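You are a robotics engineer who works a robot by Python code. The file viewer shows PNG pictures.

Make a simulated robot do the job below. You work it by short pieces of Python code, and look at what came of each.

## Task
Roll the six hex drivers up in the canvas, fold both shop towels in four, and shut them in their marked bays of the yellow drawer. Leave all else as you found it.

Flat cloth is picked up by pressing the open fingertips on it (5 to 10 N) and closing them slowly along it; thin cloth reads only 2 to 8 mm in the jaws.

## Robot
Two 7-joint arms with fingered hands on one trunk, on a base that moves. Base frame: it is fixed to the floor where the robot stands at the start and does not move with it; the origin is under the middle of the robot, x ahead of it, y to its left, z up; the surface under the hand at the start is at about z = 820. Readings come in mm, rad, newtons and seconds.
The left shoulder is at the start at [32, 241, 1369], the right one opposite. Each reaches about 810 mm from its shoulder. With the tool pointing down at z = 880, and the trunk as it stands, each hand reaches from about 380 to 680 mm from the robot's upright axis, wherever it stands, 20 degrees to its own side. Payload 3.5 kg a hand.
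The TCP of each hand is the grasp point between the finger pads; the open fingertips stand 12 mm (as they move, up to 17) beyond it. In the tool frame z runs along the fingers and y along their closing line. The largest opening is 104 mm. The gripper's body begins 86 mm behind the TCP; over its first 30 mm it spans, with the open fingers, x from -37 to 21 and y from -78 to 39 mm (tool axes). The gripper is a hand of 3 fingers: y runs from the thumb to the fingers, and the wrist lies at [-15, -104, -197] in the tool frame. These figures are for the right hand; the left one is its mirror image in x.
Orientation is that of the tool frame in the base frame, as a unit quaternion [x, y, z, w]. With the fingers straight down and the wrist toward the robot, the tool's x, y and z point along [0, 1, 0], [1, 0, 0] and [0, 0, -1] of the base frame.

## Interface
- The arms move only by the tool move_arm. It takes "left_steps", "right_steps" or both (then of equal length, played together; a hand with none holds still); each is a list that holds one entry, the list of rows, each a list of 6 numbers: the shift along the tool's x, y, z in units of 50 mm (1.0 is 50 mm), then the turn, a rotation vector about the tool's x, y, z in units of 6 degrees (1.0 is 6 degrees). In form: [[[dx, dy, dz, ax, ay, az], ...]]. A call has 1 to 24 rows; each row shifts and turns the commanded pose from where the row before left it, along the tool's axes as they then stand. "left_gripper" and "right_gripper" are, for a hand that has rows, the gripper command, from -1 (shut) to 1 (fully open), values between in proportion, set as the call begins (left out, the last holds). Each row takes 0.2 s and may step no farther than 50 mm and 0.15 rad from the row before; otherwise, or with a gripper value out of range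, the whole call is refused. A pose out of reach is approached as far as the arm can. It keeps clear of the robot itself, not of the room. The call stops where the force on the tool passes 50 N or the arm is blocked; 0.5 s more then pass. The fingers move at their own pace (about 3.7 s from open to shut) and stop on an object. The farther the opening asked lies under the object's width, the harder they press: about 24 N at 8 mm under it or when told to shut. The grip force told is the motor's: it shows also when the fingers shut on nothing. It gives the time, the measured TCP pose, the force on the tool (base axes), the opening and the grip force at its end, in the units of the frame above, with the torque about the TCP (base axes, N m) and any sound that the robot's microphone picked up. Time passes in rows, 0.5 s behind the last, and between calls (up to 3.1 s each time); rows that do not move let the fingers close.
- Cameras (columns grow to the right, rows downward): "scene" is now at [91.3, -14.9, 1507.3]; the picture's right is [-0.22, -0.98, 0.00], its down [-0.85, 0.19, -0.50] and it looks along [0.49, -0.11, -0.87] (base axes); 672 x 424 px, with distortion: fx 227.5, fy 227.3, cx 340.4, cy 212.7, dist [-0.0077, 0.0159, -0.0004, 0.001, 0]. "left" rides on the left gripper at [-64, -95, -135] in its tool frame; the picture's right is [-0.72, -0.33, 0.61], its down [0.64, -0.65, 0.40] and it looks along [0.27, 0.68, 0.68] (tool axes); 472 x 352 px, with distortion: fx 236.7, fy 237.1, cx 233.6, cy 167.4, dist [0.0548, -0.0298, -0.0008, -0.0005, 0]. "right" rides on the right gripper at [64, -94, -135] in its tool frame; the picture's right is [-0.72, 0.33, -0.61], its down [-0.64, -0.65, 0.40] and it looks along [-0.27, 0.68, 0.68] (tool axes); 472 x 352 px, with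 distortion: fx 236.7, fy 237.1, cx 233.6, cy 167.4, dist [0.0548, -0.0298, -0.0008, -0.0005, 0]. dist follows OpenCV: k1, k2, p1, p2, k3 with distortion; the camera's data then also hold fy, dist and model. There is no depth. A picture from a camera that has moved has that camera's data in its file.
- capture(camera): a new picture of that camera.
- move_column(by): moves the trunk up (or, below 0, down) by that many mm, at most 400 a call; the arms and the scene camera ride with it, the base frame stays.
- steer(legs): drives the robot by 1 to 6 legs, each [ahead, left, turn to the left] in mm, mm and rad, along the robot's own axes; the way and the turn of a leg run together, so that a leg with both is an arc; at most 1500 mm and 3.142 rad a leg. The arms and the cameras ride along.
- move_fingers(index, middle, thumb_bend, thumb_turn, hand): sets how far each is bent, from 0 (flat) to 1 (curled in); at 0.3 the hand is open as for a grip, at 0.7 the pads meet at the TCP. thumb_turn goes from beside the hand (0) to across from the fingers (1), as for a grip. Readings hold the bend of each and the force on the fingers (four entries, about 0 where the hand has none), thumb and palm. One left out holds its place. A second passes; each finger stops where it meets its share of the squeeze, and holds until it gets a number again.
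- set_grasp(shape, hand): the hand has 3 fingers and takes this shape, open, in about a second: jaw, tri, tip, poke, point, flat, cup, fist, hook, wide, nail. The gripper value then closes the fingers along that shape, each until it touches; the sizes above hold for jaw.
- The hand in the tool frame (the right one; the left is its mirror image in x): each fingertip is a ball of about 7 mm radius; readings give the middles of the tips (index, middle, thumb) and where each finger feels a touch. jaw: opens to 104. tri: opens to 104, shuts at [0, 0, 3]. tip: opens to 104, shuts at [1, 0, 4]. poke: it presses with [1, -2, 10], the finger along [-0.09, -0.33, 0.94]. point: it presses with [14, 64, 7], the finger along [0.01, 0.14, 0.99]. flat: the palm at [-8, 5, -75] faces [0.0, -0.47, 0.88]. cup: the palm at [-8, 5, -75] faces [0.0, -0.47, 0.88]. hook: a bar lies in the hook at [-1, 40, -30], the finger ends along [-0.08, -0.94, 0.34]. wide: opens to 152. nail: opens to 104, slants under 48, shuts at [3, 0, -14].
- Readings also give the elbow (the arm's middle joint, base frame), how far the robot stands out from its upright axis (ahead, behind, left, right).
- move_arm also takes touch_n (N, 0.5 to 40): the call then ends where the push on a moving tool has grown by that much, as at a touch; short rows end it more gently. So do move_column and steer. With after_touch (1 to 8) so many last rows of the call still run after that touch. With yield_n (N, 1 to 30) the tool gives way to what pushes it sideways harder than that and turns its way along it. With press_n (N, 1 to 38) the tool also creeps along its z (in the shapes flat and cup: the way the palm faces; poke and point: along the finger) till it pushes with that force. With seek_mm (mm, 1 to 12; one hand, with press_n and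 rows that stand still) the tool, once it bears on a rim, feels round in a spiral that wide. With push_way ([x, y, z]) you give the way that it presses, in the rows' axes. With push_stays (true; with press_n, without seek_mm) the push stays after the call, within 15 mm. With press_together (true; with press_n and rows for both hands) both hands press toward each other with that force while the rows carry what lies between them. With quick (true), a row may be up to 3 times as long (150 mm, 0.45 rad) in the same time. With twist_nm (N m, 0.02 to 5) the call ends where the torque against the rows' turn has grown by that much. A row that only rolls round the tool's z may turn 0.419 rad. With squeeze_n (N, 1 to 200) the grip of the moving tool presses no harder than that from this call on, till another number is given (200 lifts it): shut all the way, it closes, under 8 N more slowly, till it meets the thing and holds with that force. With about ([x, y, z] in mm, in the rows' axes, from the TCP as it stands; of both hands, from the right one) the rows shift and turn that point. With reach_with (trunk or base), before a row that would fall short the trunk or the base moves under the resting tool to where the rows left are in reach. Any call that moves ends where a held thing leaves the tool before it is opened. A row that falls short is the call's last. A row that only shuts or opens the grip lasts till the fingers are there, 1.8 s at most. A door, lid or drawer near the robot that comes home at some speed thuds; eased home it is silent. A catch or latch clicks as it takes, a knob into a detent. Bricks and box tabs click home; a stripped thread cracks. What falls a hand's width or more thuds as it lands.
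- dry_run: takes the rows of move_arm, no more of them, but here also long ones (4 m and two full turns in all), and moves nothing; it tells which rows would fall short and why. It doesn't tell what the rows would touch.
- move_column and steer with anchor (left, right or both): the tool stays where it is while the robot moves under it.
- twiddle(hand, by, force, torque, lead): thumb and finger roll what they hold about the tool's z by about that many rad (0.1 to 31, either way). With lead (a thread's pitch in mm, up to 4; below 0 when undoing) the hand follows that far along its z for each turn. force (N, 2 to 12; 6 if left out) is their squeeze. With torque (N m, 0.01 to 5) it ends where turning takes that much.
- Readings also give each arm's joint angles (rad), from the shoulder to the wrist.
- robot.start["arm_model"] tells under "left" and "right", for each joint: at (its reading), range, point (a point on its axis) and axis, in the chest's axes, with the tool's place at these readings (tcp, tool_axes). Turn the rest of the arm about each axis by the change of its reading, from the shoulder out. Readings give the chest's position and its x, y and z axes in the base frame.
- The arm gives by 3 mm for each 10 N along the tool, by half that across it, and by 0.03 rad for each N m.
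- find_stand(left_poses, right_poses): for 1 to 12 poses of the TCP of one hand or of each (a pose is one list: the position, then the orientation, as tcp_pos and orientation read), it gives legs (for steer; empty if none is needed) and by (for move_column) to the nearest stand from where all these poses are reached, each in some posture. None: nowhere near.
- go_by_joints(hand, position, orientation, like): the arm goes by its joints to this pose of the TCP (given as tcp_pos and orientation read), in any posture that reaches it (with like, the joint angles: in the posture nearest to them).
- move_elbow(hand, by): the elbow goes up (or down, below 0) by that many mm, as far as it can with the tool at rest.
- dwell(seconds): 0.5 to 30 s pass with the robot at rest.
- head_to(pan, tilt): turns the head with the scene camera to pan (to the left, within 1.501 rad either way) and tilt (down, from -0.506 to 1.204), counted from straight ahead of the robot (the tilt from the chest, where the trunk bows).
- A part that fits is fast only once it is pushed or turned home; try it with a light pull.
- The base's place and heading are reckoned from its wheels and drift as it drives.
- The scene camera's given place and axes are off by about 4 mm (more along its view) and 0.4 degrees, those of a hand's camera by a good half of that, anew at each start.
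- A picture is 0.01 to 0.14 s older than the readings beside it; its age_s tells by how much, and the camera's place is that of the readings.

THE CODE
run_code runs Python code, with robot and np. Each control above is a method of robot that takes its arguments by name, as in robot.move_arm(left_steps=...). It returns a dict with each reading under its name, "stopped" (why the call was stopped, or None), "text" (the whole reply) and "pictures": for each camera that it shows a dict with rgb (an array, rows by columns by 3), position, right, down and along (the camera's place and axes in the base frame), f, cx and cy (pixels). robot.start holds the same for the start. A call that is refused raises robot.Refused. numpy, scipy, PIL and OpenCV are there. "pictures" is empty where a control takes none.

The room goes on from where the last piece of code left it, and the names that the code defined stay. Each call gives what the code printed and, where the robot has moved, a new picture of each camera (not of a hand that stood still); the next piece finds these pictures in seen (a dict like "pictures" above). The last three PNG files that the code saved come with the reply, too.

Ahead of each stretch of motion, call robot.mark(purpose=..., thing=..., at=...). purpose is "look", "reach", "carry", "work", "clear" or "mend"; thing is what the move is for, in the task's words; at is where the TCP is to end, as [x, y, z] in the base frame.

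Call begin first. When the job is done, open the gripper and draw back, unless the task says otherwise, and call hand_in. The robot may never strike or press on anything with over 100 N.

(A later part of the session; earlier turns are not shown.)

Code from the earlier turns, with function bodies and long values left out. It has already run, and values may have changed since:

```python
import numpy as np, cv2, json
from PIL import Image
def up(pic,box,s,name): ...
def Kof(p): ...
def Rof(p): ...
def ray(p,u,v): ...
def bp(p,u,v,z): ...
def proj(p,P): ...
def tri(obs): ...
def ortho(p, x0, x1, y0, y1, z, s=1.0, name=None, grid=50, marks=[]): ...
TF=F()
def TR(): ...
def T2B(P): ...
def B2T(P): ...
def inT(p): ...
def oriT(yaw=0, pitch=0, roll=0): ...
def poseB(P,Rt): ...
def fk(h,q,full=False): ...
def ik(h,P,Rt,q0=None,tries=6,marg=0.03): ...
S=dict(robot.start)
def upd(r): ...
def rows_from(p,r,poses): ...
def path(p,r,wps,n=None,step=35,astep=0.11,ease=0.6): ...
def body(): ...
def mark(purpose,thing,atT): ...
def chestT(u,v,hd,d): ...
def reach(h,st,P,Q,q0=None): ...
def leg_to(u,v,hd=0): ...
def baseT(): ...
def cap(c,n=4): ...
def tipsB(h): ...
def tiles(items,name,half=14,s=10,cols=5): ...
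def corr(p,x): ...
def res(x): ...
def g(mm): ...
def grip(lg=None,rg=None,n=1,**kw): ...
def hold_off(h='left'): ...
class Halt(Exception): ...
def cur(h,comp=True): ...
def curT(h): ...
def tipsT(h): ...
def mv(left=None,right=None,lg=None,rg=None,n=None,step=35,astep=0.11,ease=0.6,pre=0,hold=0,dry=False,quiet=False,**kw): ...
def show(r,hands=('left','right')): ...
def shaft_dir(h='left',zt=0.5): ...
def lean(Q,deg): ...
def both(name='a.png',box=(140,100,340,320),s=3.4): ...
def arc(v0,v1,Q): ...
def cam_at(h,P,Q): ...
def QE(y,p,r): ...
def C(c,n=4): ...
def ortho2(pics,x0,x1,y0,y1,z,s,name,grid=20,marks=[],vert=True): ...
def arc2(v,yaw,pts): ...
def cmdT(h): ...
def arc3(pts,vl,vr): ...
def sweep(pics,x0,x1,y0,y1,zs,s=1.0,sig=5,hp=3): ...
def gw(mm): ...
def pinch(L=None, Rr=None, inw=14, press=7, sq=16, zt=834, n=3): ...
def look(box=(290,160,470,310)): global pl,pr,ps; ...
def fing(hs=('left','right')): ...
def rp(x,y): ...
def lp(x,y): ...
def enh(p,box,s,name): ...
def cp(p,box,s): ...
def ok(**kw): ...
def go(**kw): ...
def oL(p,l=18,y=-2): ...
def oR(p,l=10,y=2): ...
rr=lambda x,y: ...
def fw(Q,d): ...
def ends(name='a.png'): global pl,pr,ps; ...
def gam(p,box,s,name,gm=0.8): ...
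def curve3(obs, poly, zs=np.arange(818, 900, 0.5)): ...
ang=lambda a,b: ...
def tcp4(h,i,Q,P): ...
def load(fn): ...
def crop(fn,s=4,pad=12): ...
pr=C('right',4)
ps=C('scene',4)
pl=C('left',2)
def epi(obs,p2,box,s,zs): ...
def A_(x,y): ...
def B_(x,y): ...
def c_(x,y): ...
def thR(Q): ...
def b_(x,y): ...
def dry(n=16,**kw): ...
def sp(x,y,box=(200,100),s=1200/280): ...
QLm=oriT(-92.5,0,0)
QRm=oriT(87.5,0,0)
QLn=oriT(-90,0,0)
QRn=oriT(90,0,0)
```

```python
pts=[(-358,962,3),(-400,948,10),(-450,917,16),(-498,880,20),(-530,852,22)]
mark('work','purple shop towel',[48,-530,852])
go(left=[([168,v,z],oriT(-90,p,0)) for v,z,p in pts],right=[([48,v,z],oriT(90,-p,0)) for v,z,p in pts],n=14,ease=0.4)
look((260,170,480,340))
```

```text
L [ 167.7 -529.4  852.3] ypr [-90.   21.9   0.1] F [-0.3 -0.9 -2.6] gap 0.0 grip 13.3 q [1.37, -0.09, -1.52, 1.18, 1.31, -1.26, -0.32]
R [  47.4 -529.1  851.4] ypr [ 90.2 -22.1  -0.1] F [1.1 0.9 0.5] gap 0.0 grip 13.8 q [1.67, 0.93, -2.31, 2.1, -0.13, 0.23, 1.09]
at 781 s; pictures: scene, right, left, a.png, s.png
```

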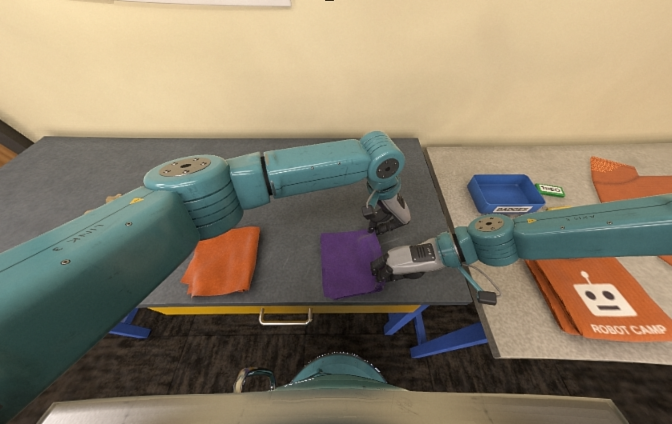

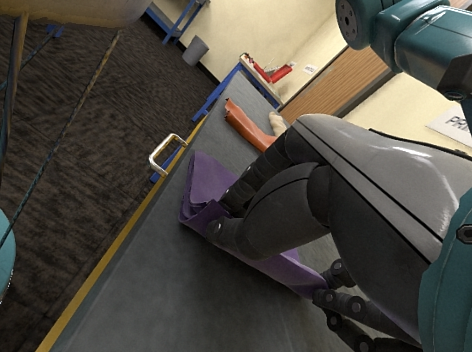

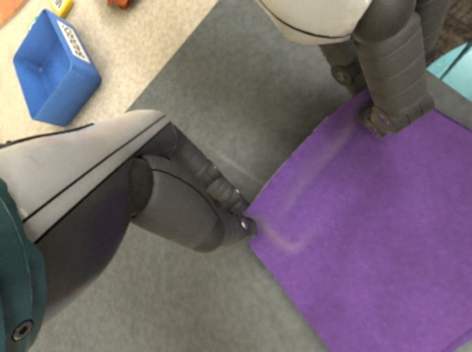

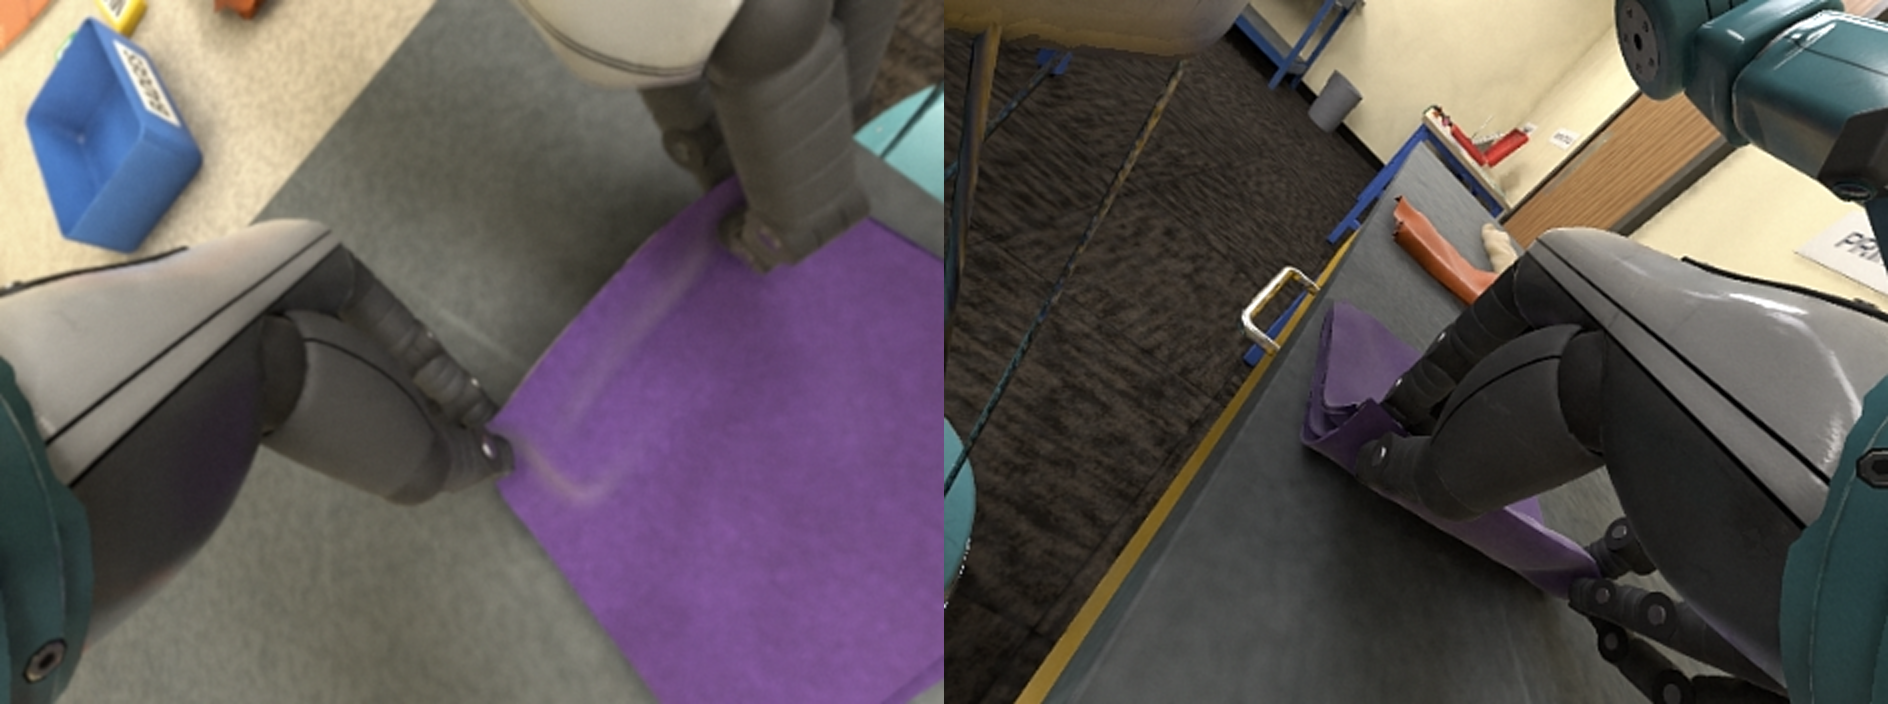

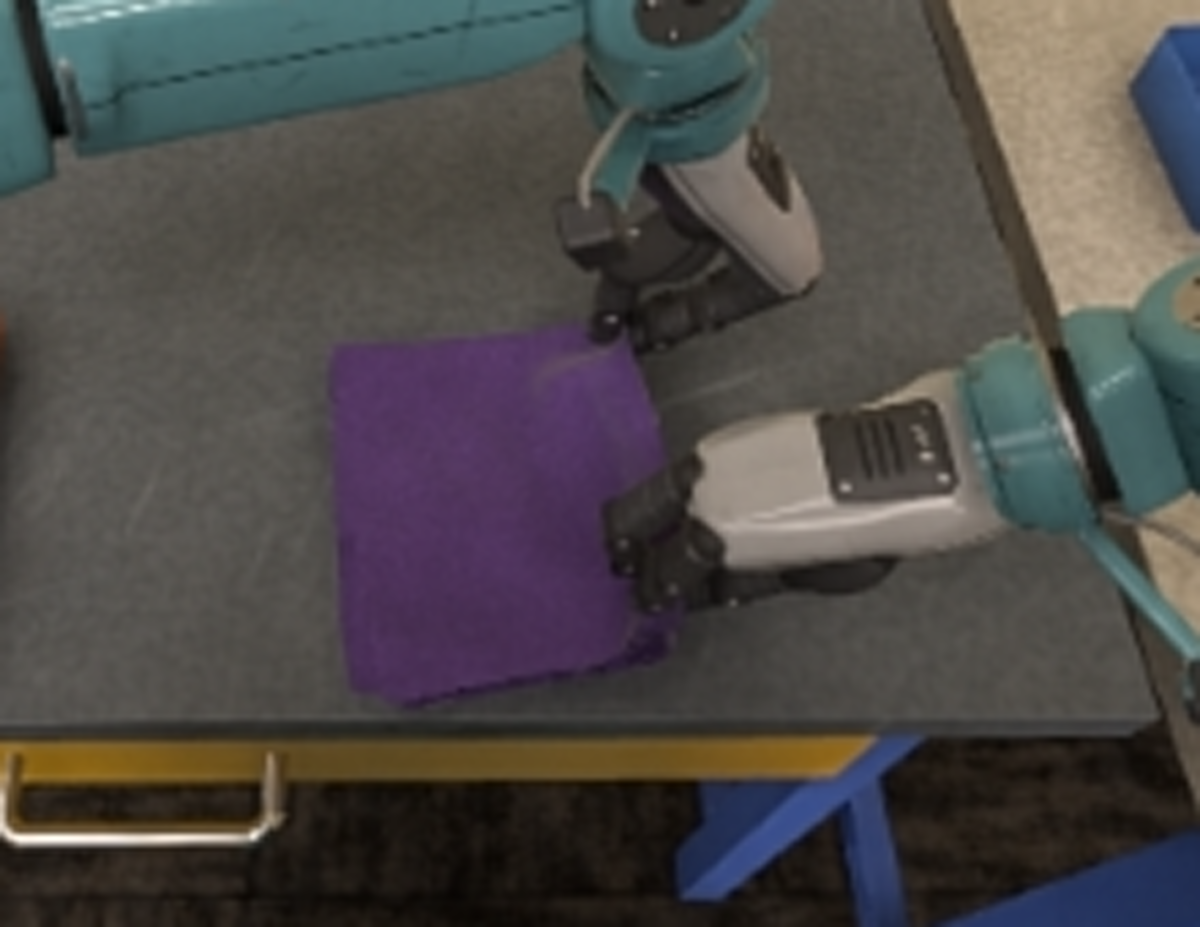

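```python
mark('clear','purple shop towel',[60,-575,920])
try: mv(left=[([168,-545,847],oriT(-90,22,0))],right=[([48,-545,847],oriT(90,-22,0))],lg=gw(36),rg=gw(36),n=4,quiet=True)
except Halt as e: print(e)
go(left=[([168,-560,862],oriT(-90,18,0)),([175,-520,930],oriT(-85,5,0)),([170,-380,970],oriT(-60,0,0))],right=[([48,-562,862],oriT(90,-18,0)),([55,-585,915],oriT(80,-10,0)),([70,-600,960],oriT(60,0,0))],n=11)
look((260,170,480,340))
ortho2([ps],-40,240,-620,-40,828,2.5,'b.png')
print(S['stands out'])
```

```text
L [ 169.9 -381.4  970.4] ypr [-60.2   0.2  -0.1] F [-0.5  0.1 -0.8] gap 35.5 grip 0.1 q [1.38, 0.69, -1.29, 2.04, 1.21, -1.13, 0.29]
R [  69.8 -601.   960. ] ypr [59.6  0.   0.3] F [-0.4  0.5 -1.3] gap 36.3 grip 0.0 q [0.4, 0.51, -0.13, 2.48, -2.06, 1.84, 3.0]
[490.0, 240.0, 480.0, 450.0]
at 787 s; pictures: scene, right, left, a.png, s.png, b.png
```

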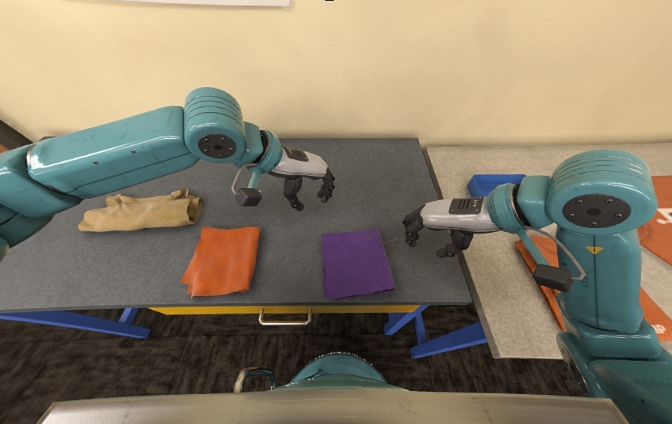

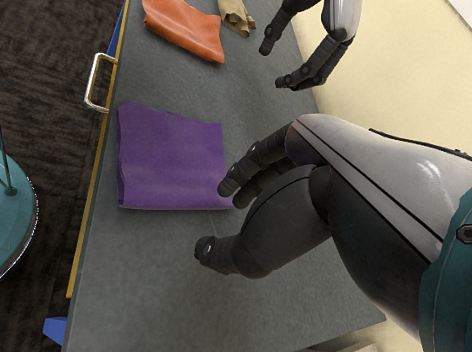

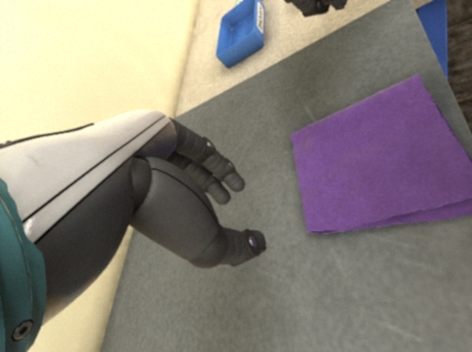

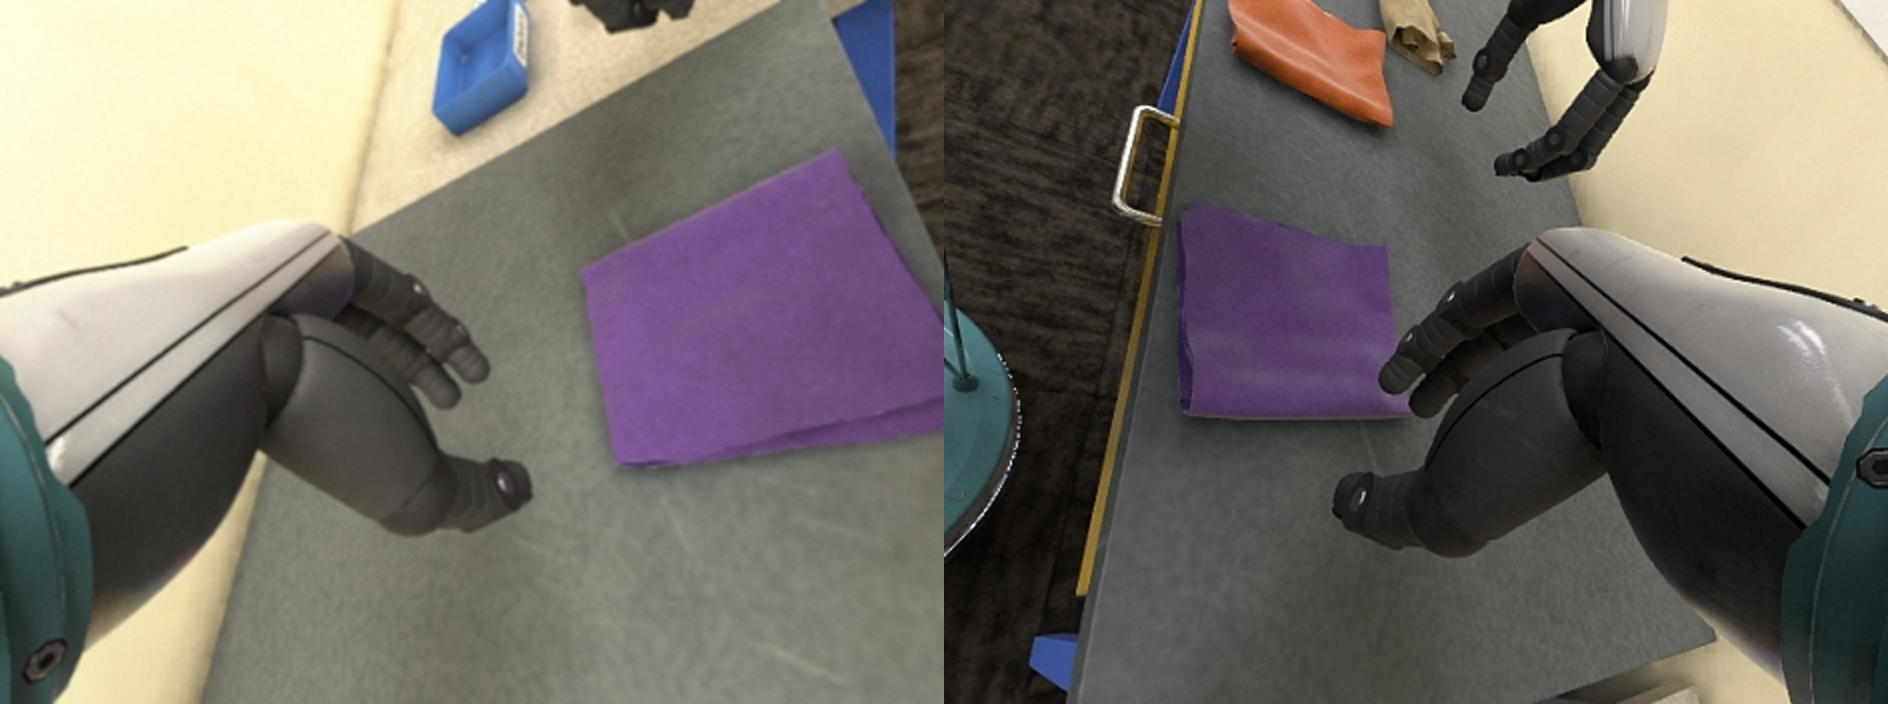

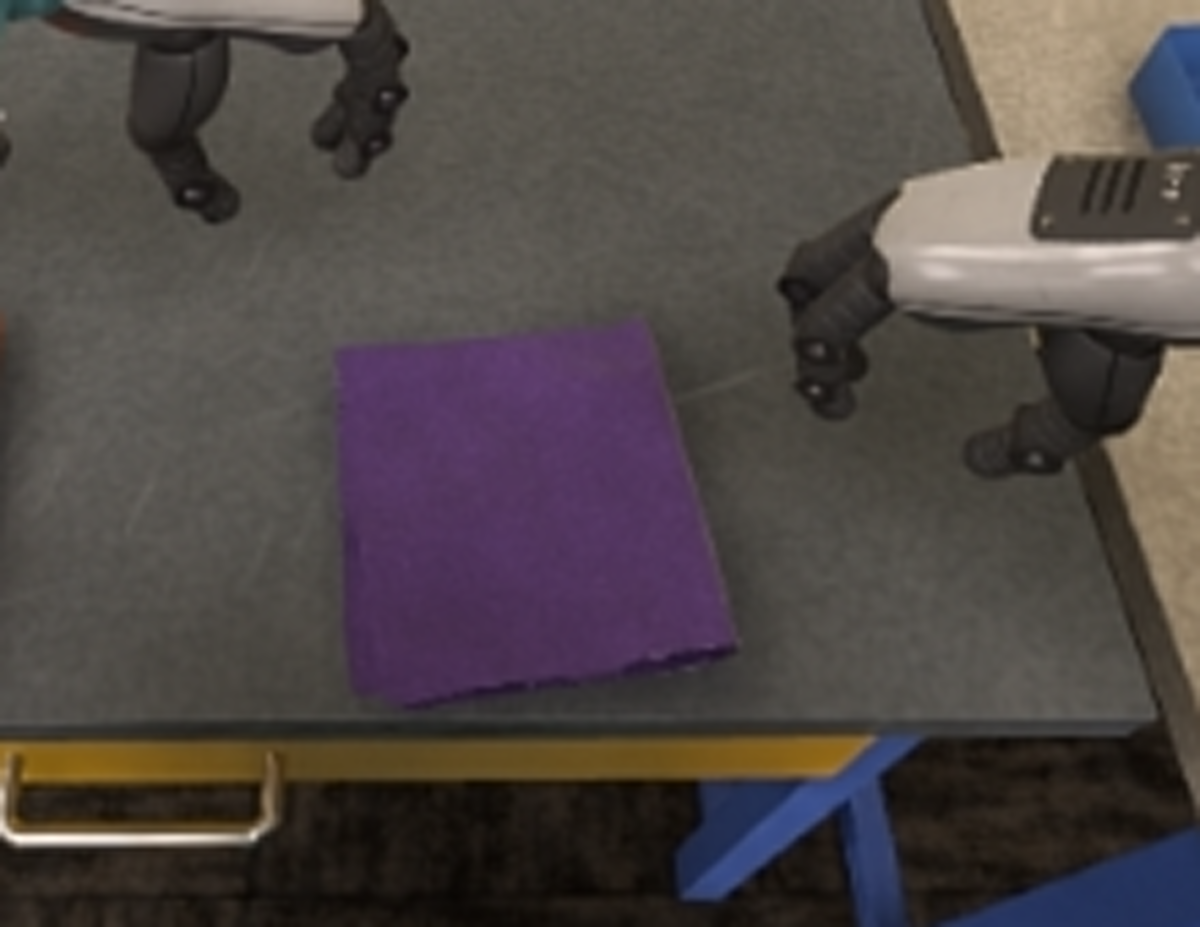

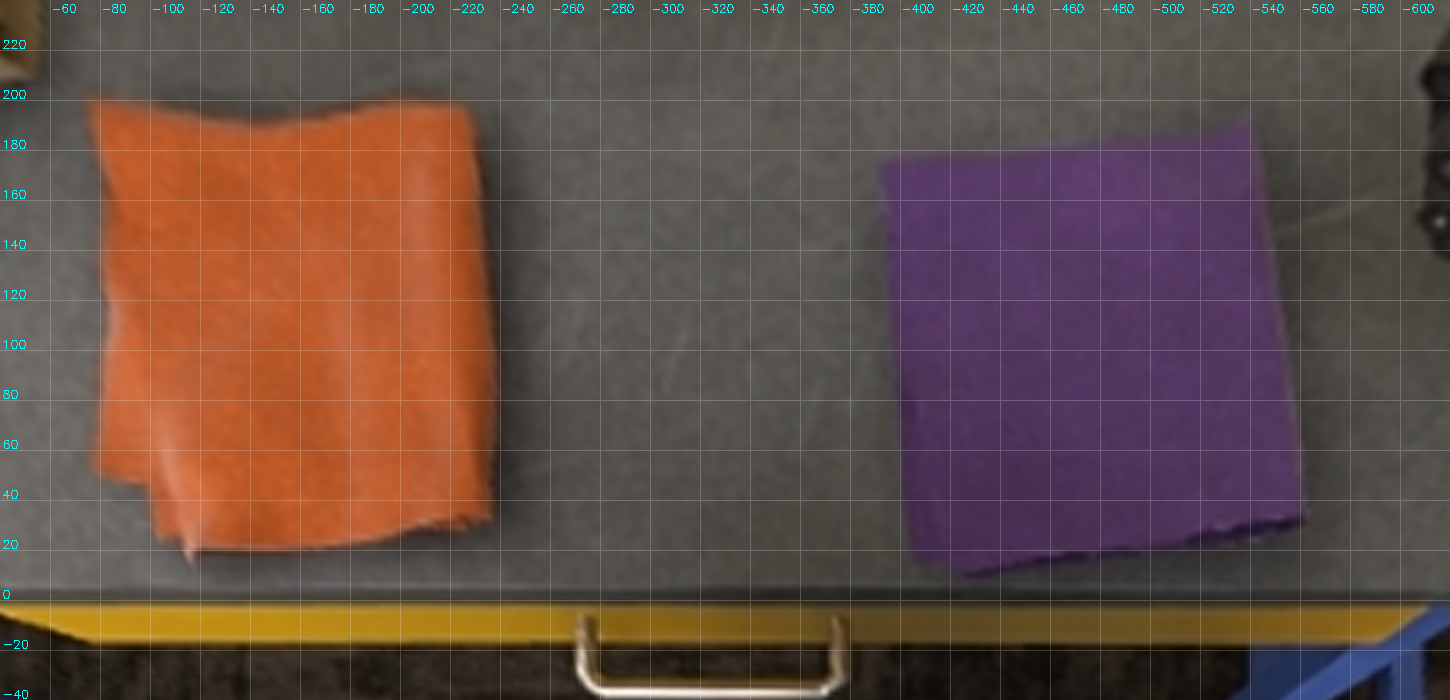

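```python
print(B2T(S['right_elbow']),B2T(S['left_elbow']),S['right_contact_force'],S['text'][:300])
def sp(x,y,box=(260,170),s=1200/220): return (ps,box[0]+(x+.5)/s-.5,box[1]+(y+.5)/s-.5)
print(tri([sp(268,828),rp(1120,205)]),tri([sp(10,828),rp(1142,110)]))
gam(pr,(60,30,150,140),8,'b.png',0.7); gam(ps,(130,290,440,350),5,'c.png',0.7)
up(ps,(420,130,672,380),4,'d.png')
```

```text
[-113.2 -817.5  948. ] [  34.5  -25.  1125. ] [-0.2, 0.6, -1.3] time: 787.3
left_tcp_pos: [546.5, -517.5, 970.4]
left_orientation: [0.999, 0.046, -0.001, -0.002]
left_contact_force: [-0.4, 0.3, -0.8]
left_ft_torque: [-0.11, -0.01, 0.01]
left_finger_gap: 35.5
left_finger_force: 0.1
left_shape: wide
left_bend: [0.56, 0.56, 0.56, 1.0]
left_finger forces: [0.1, 0.0,
(array([ -17.1, -363.9,  735.4]), [[-0.0, -0.1], [-0.2, -0.0]]) (array([ -16.5, -248. ,  731.4]), [[0.0, 0.4], [0.6, 0.1]])
at 787 s; pictures: b.png, c.png, d.png
```

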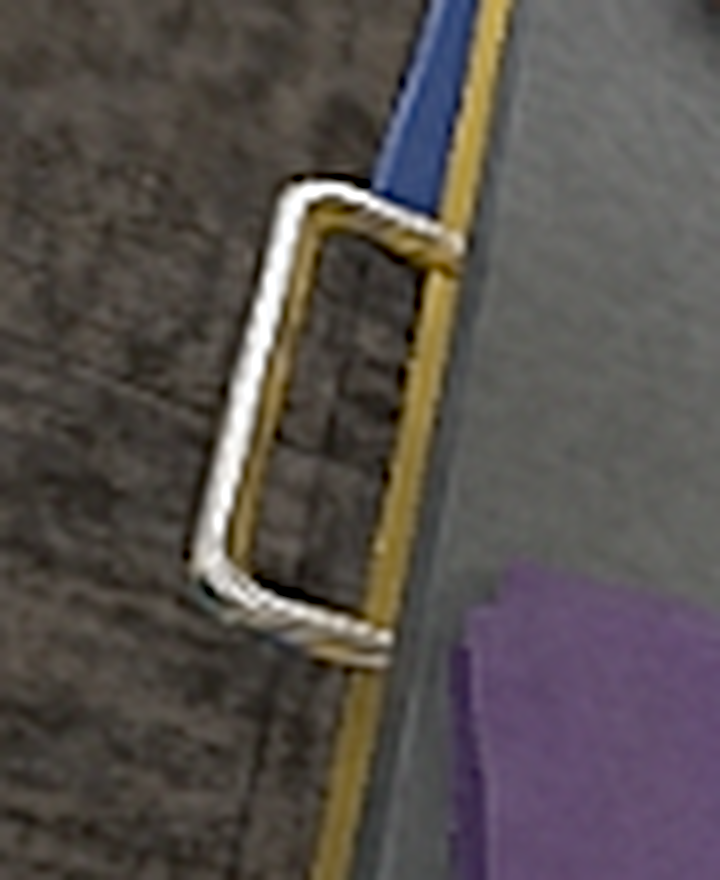

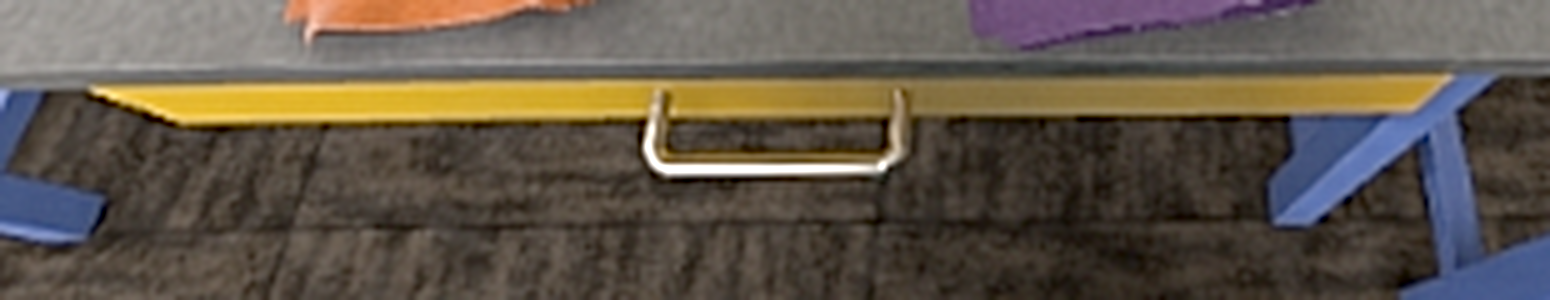

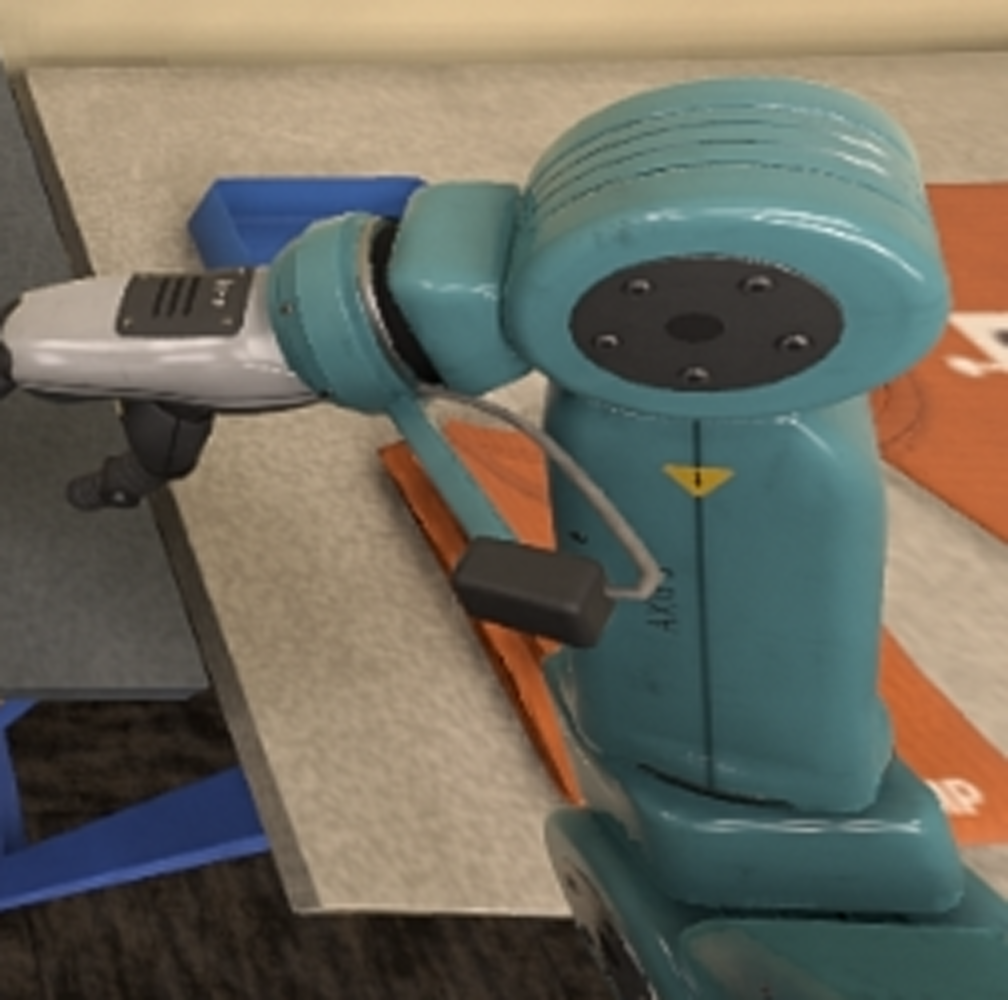

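```python
mark('reach','yellow drawer handle',[-17,-306,733])
r=upd(robot.steer(legs=[leg_to(-520,-470,0)])); print(r['stopped'],baseT())
look((150,120,520,340))
print(curT('left')[0],curT('right')[0])
```

```text
None (array([-518.2, -469.5]), np.float64(0.4357726045054248))
[ -73.5 -417.7  970.6] [-172.3 -637.9  960.2]
at 789 s; pictures: scene, right, left, a.png, s.png
```

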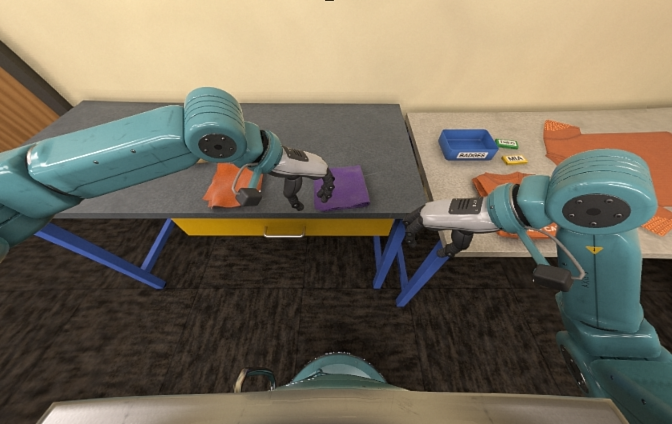

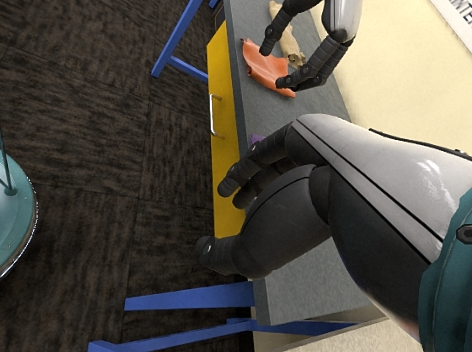

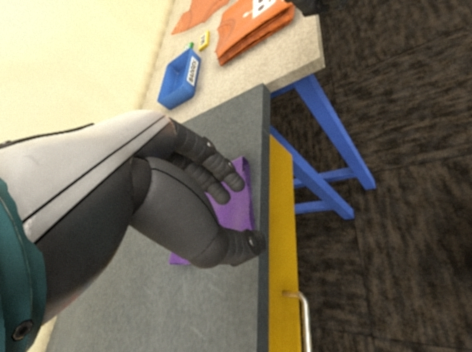

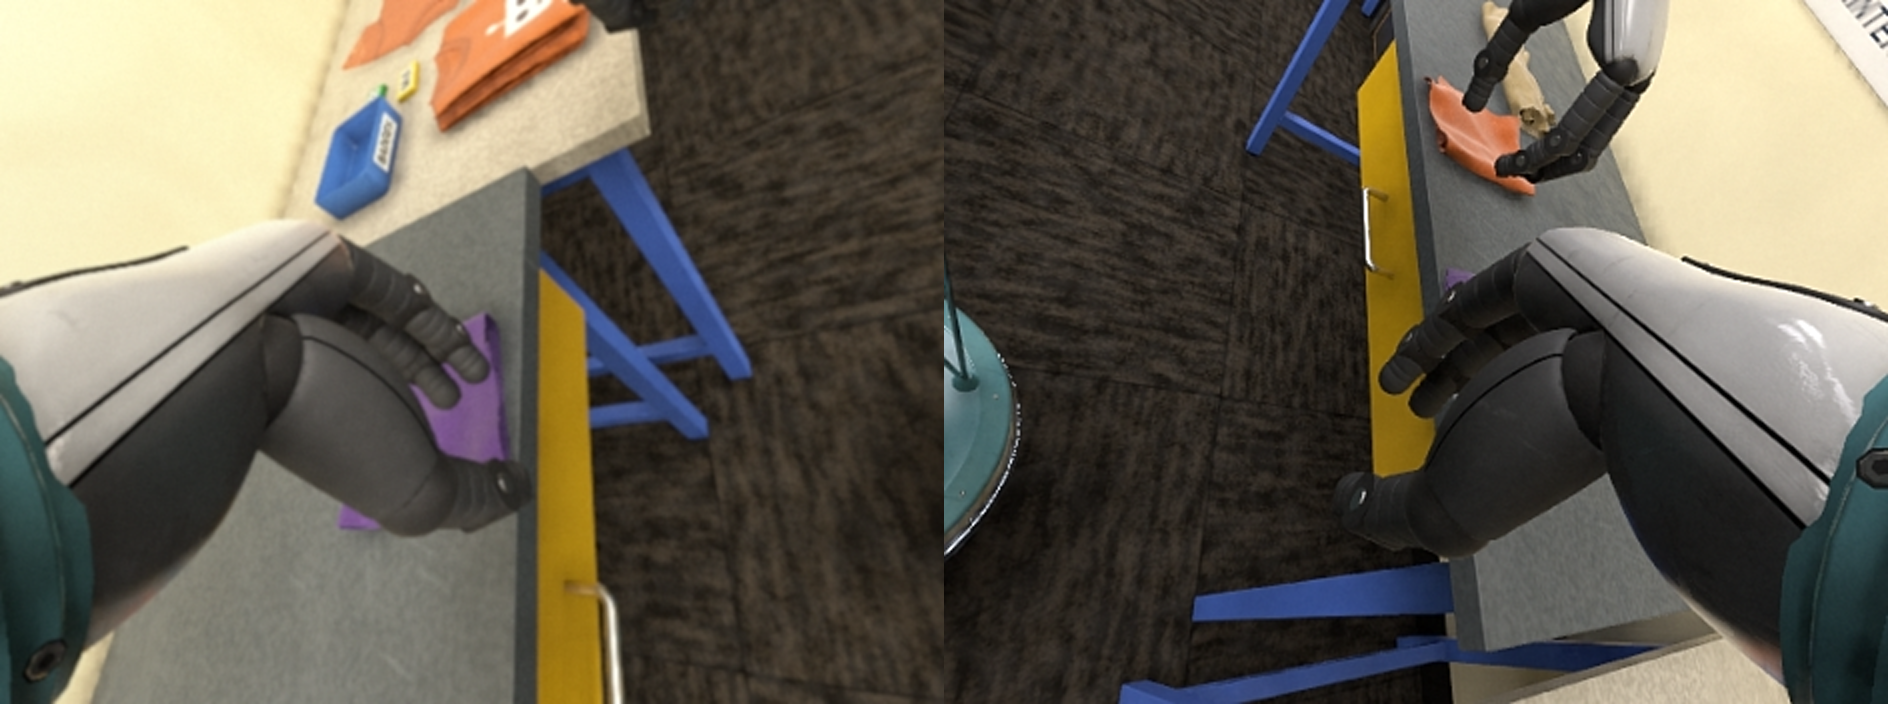

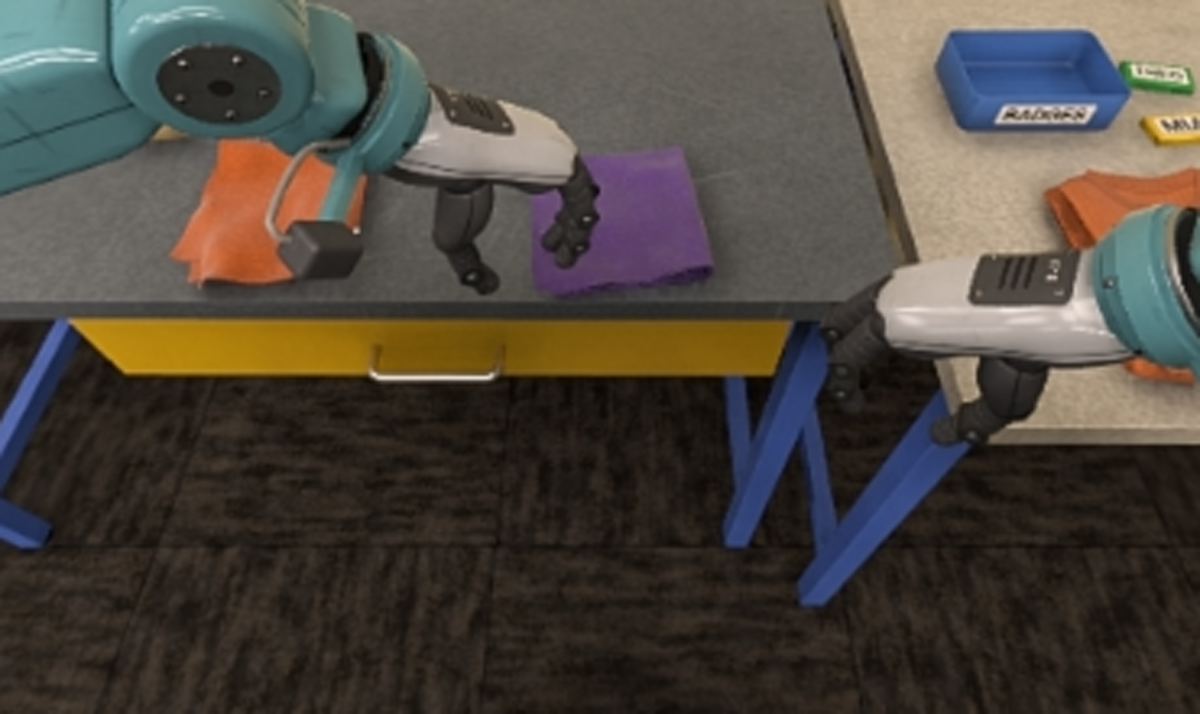

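```python
def sp(x,y,box=(150,120),s=1200/370): return (ps,box[0]+(x+.5)/s-.5,box[1]+(y+.5)/s-.5)
print('hR',tri([sp(496,377),lp(610,598),rp(1368,267)]))
print('hL',tri([sp(374,376),rp(1366,190)]))
print('footR',tri([sp(500,347),lp(568,585),rp(1390,272)]))
print('footL',tri([sp(377,347),rp(1385,196)]))
for x in (50,400,800): print('edge',bp(*sp(x,302),820.5))
print('edge l',bp(*lp(527,168),820.5),bp(*lp(515,690),820.5)); print('edge r',bp(*rp(1487,650),820.5),bp(*rp(1412,40),820.5))
print('front br',tri([sp(775,375),lp(586,312)]),'bl',tri([sp(127,374),rp(1357,95)]))
ortho2([ps],-40,240,-720,-40,828,2,'b.png')
print(TF.__dict__)
```

```text
hR (array([ -16.5, -361.8,  725.8]), [[-0.2, -0.0], [0.1, -0.4], [0.1, 0.1]])
hL (array([ -18.4, -248.1,  731.1]), [[0.0, -0.0], [-0.0, -0.0]])
footR (array([   9.4, -366.2,  737.2]), [[0.2, 0.2], [1.3, 1.0], [1.0, 0.1]])
footL (array([   9.9, -246.3,  735. ]), [[-0.1, 0.4], [0.5, 0.1]])
edge [  3.3  11.2 820.5]
edge [   3.3 -290.2  820.5]
edge [   3.2 -635.9  820.5]
edge l [   3.1 -723.3  820.5] [   3.7 -311.8  820.5]
edge r [   4.1 -731.9  820.5] [  5.4 -42.  820.5]
front br (array([  17.4, -642.4,  668.9]), [[-0.1, 0.3], [-0.4, -0.1]]) bl (array([ 21.3,  36.9, 663.7]), [[-0.1, 0.4], [0.4, 0.1]])
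{'o': array([ 550., -100.,    0.]), 'th': np.float64(-0.4276056667386107)}
at 789 s; pictures: b.png
```

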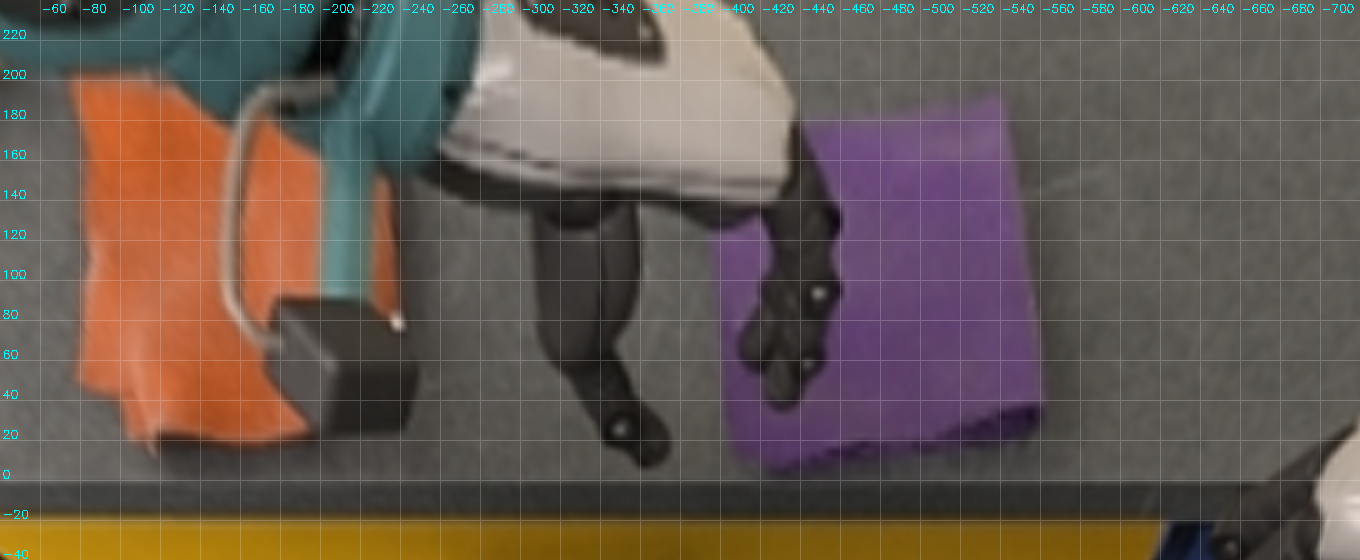

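```python
QH=oL(-50,20,0); zH=QH.apply([0,0,1]); yH=QH.apply([0,1,0]); H=np.array([-17,-298,728.])
print(zH,yH,QH.apply([15,-104,-197]))
WL=[([-95,-340,880],oL(-25,10,-30)),(H-55*zH,QH)]
dry(left=WL,n=12)
dry(left=WL+[(H+3*zH,QH),(H+3*zH-[300,0,0],QH)],n=24)
for du in (0,150,250,300,350): print(du,reach('left',(-518,-469.5,0,170),H-[du,0,0],QH))
```

```text
[ 0.7 -0.3 -0.6] [0.6 0.  0.8] [-204.7   81.5   36. ]
every row is in reach
Traceback (most recent call last):
  File "code272", line 5, in <module>
    dry(left=WL+[(H+3*zH,QH),(H+3*zH-[300,0,0],QH)],n=24)
    ~~~^^^^^^^^^^^^^^^^^^^^^^^^^^^^^^^^^^^^^^^^^^^^^^^^^^
  File "code256", line 3, in dry
    with contextlib.redirect_stdout(f): r=mv(**kw,dry=True,n=n)
                                          ~~^^^^^^^^^^^^^^^^^^^
  File "code24", line 11, in mv
    a=np.array(rows[h]); assert np.linalg.norm(a[:,:3],axis=1).max()<=1.0 and np.linalg.norm(a[:,3:],axis=1).max()<=1.43,(h,np.linalg.norm(a[:,:3],axis=1).max(),np.linalg.norm(a[:,3:],axis=1).max())
                                ^^^^^^^^^^^^^^^^^^^^^^^^^^^^^^^^^^^^^^^^^^^^^^^^^^^^^^^^^^^^^^^^^^^^^^^^^^^^^^^^^^^^^^^^
AssertionError: ('left', np.float64(1.1181458756369815), np.float64(1.1878322879204621))
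at 789 s; pictures: scene
```

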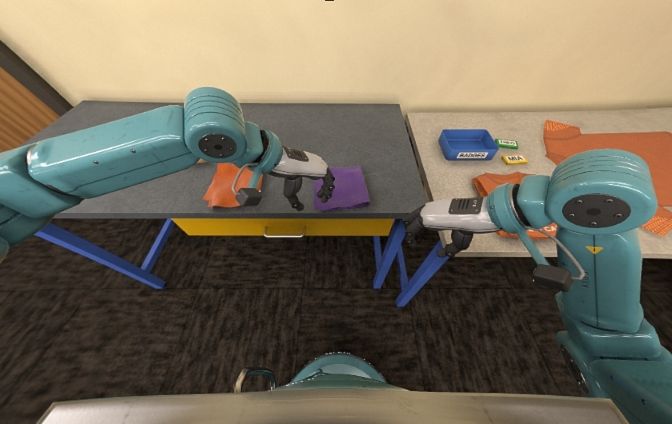

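```python
mark('reach','yellow drawer handle',H)
mv(left=[([-105,-340,880],oL(-25,10,-30)),(H-45*zH,QH)],n=12,lg=gw(36))
look((200,170,380,290))
print(tri([(pl,*proj(pl,H)[0]),(pr,*proj(pr,H)[0])]))
for p,nm in((pl,'b.png'),):
    im=gam(p,(150,120,400,320),4,None,0.6).copy()
    for v in (-248,-298,-362):
        x,y=((proj(p,np.array([-17,v,728.]))[0]-[150,120]+.5)*4); cv2.circle(im,(int(x),int(y)),4,(255,0,0),-1)
    Image.fromarray(im).save(nm)
dry(left=[(H+3*zH,QH),(H+3*zH-[330,0,0],QH)],n=18)
```

```text
L [ -48.7 -283.2  754.9] ypr [ -0.1 -49.8 -20.1] F [ 1.1 -0.5 -2.5] gap 35.5 grip 0.0 q [-0.16, 0.02, 0.08, 1.56, -0.92, 0.45, 1.13]
(array([ -17., -298.,  728.]), [[0.0, 0.0], [0.0, 0.0]])
every row is in reach
at 793 s; pictures: scene, left, a.png, s.png, b.png
```

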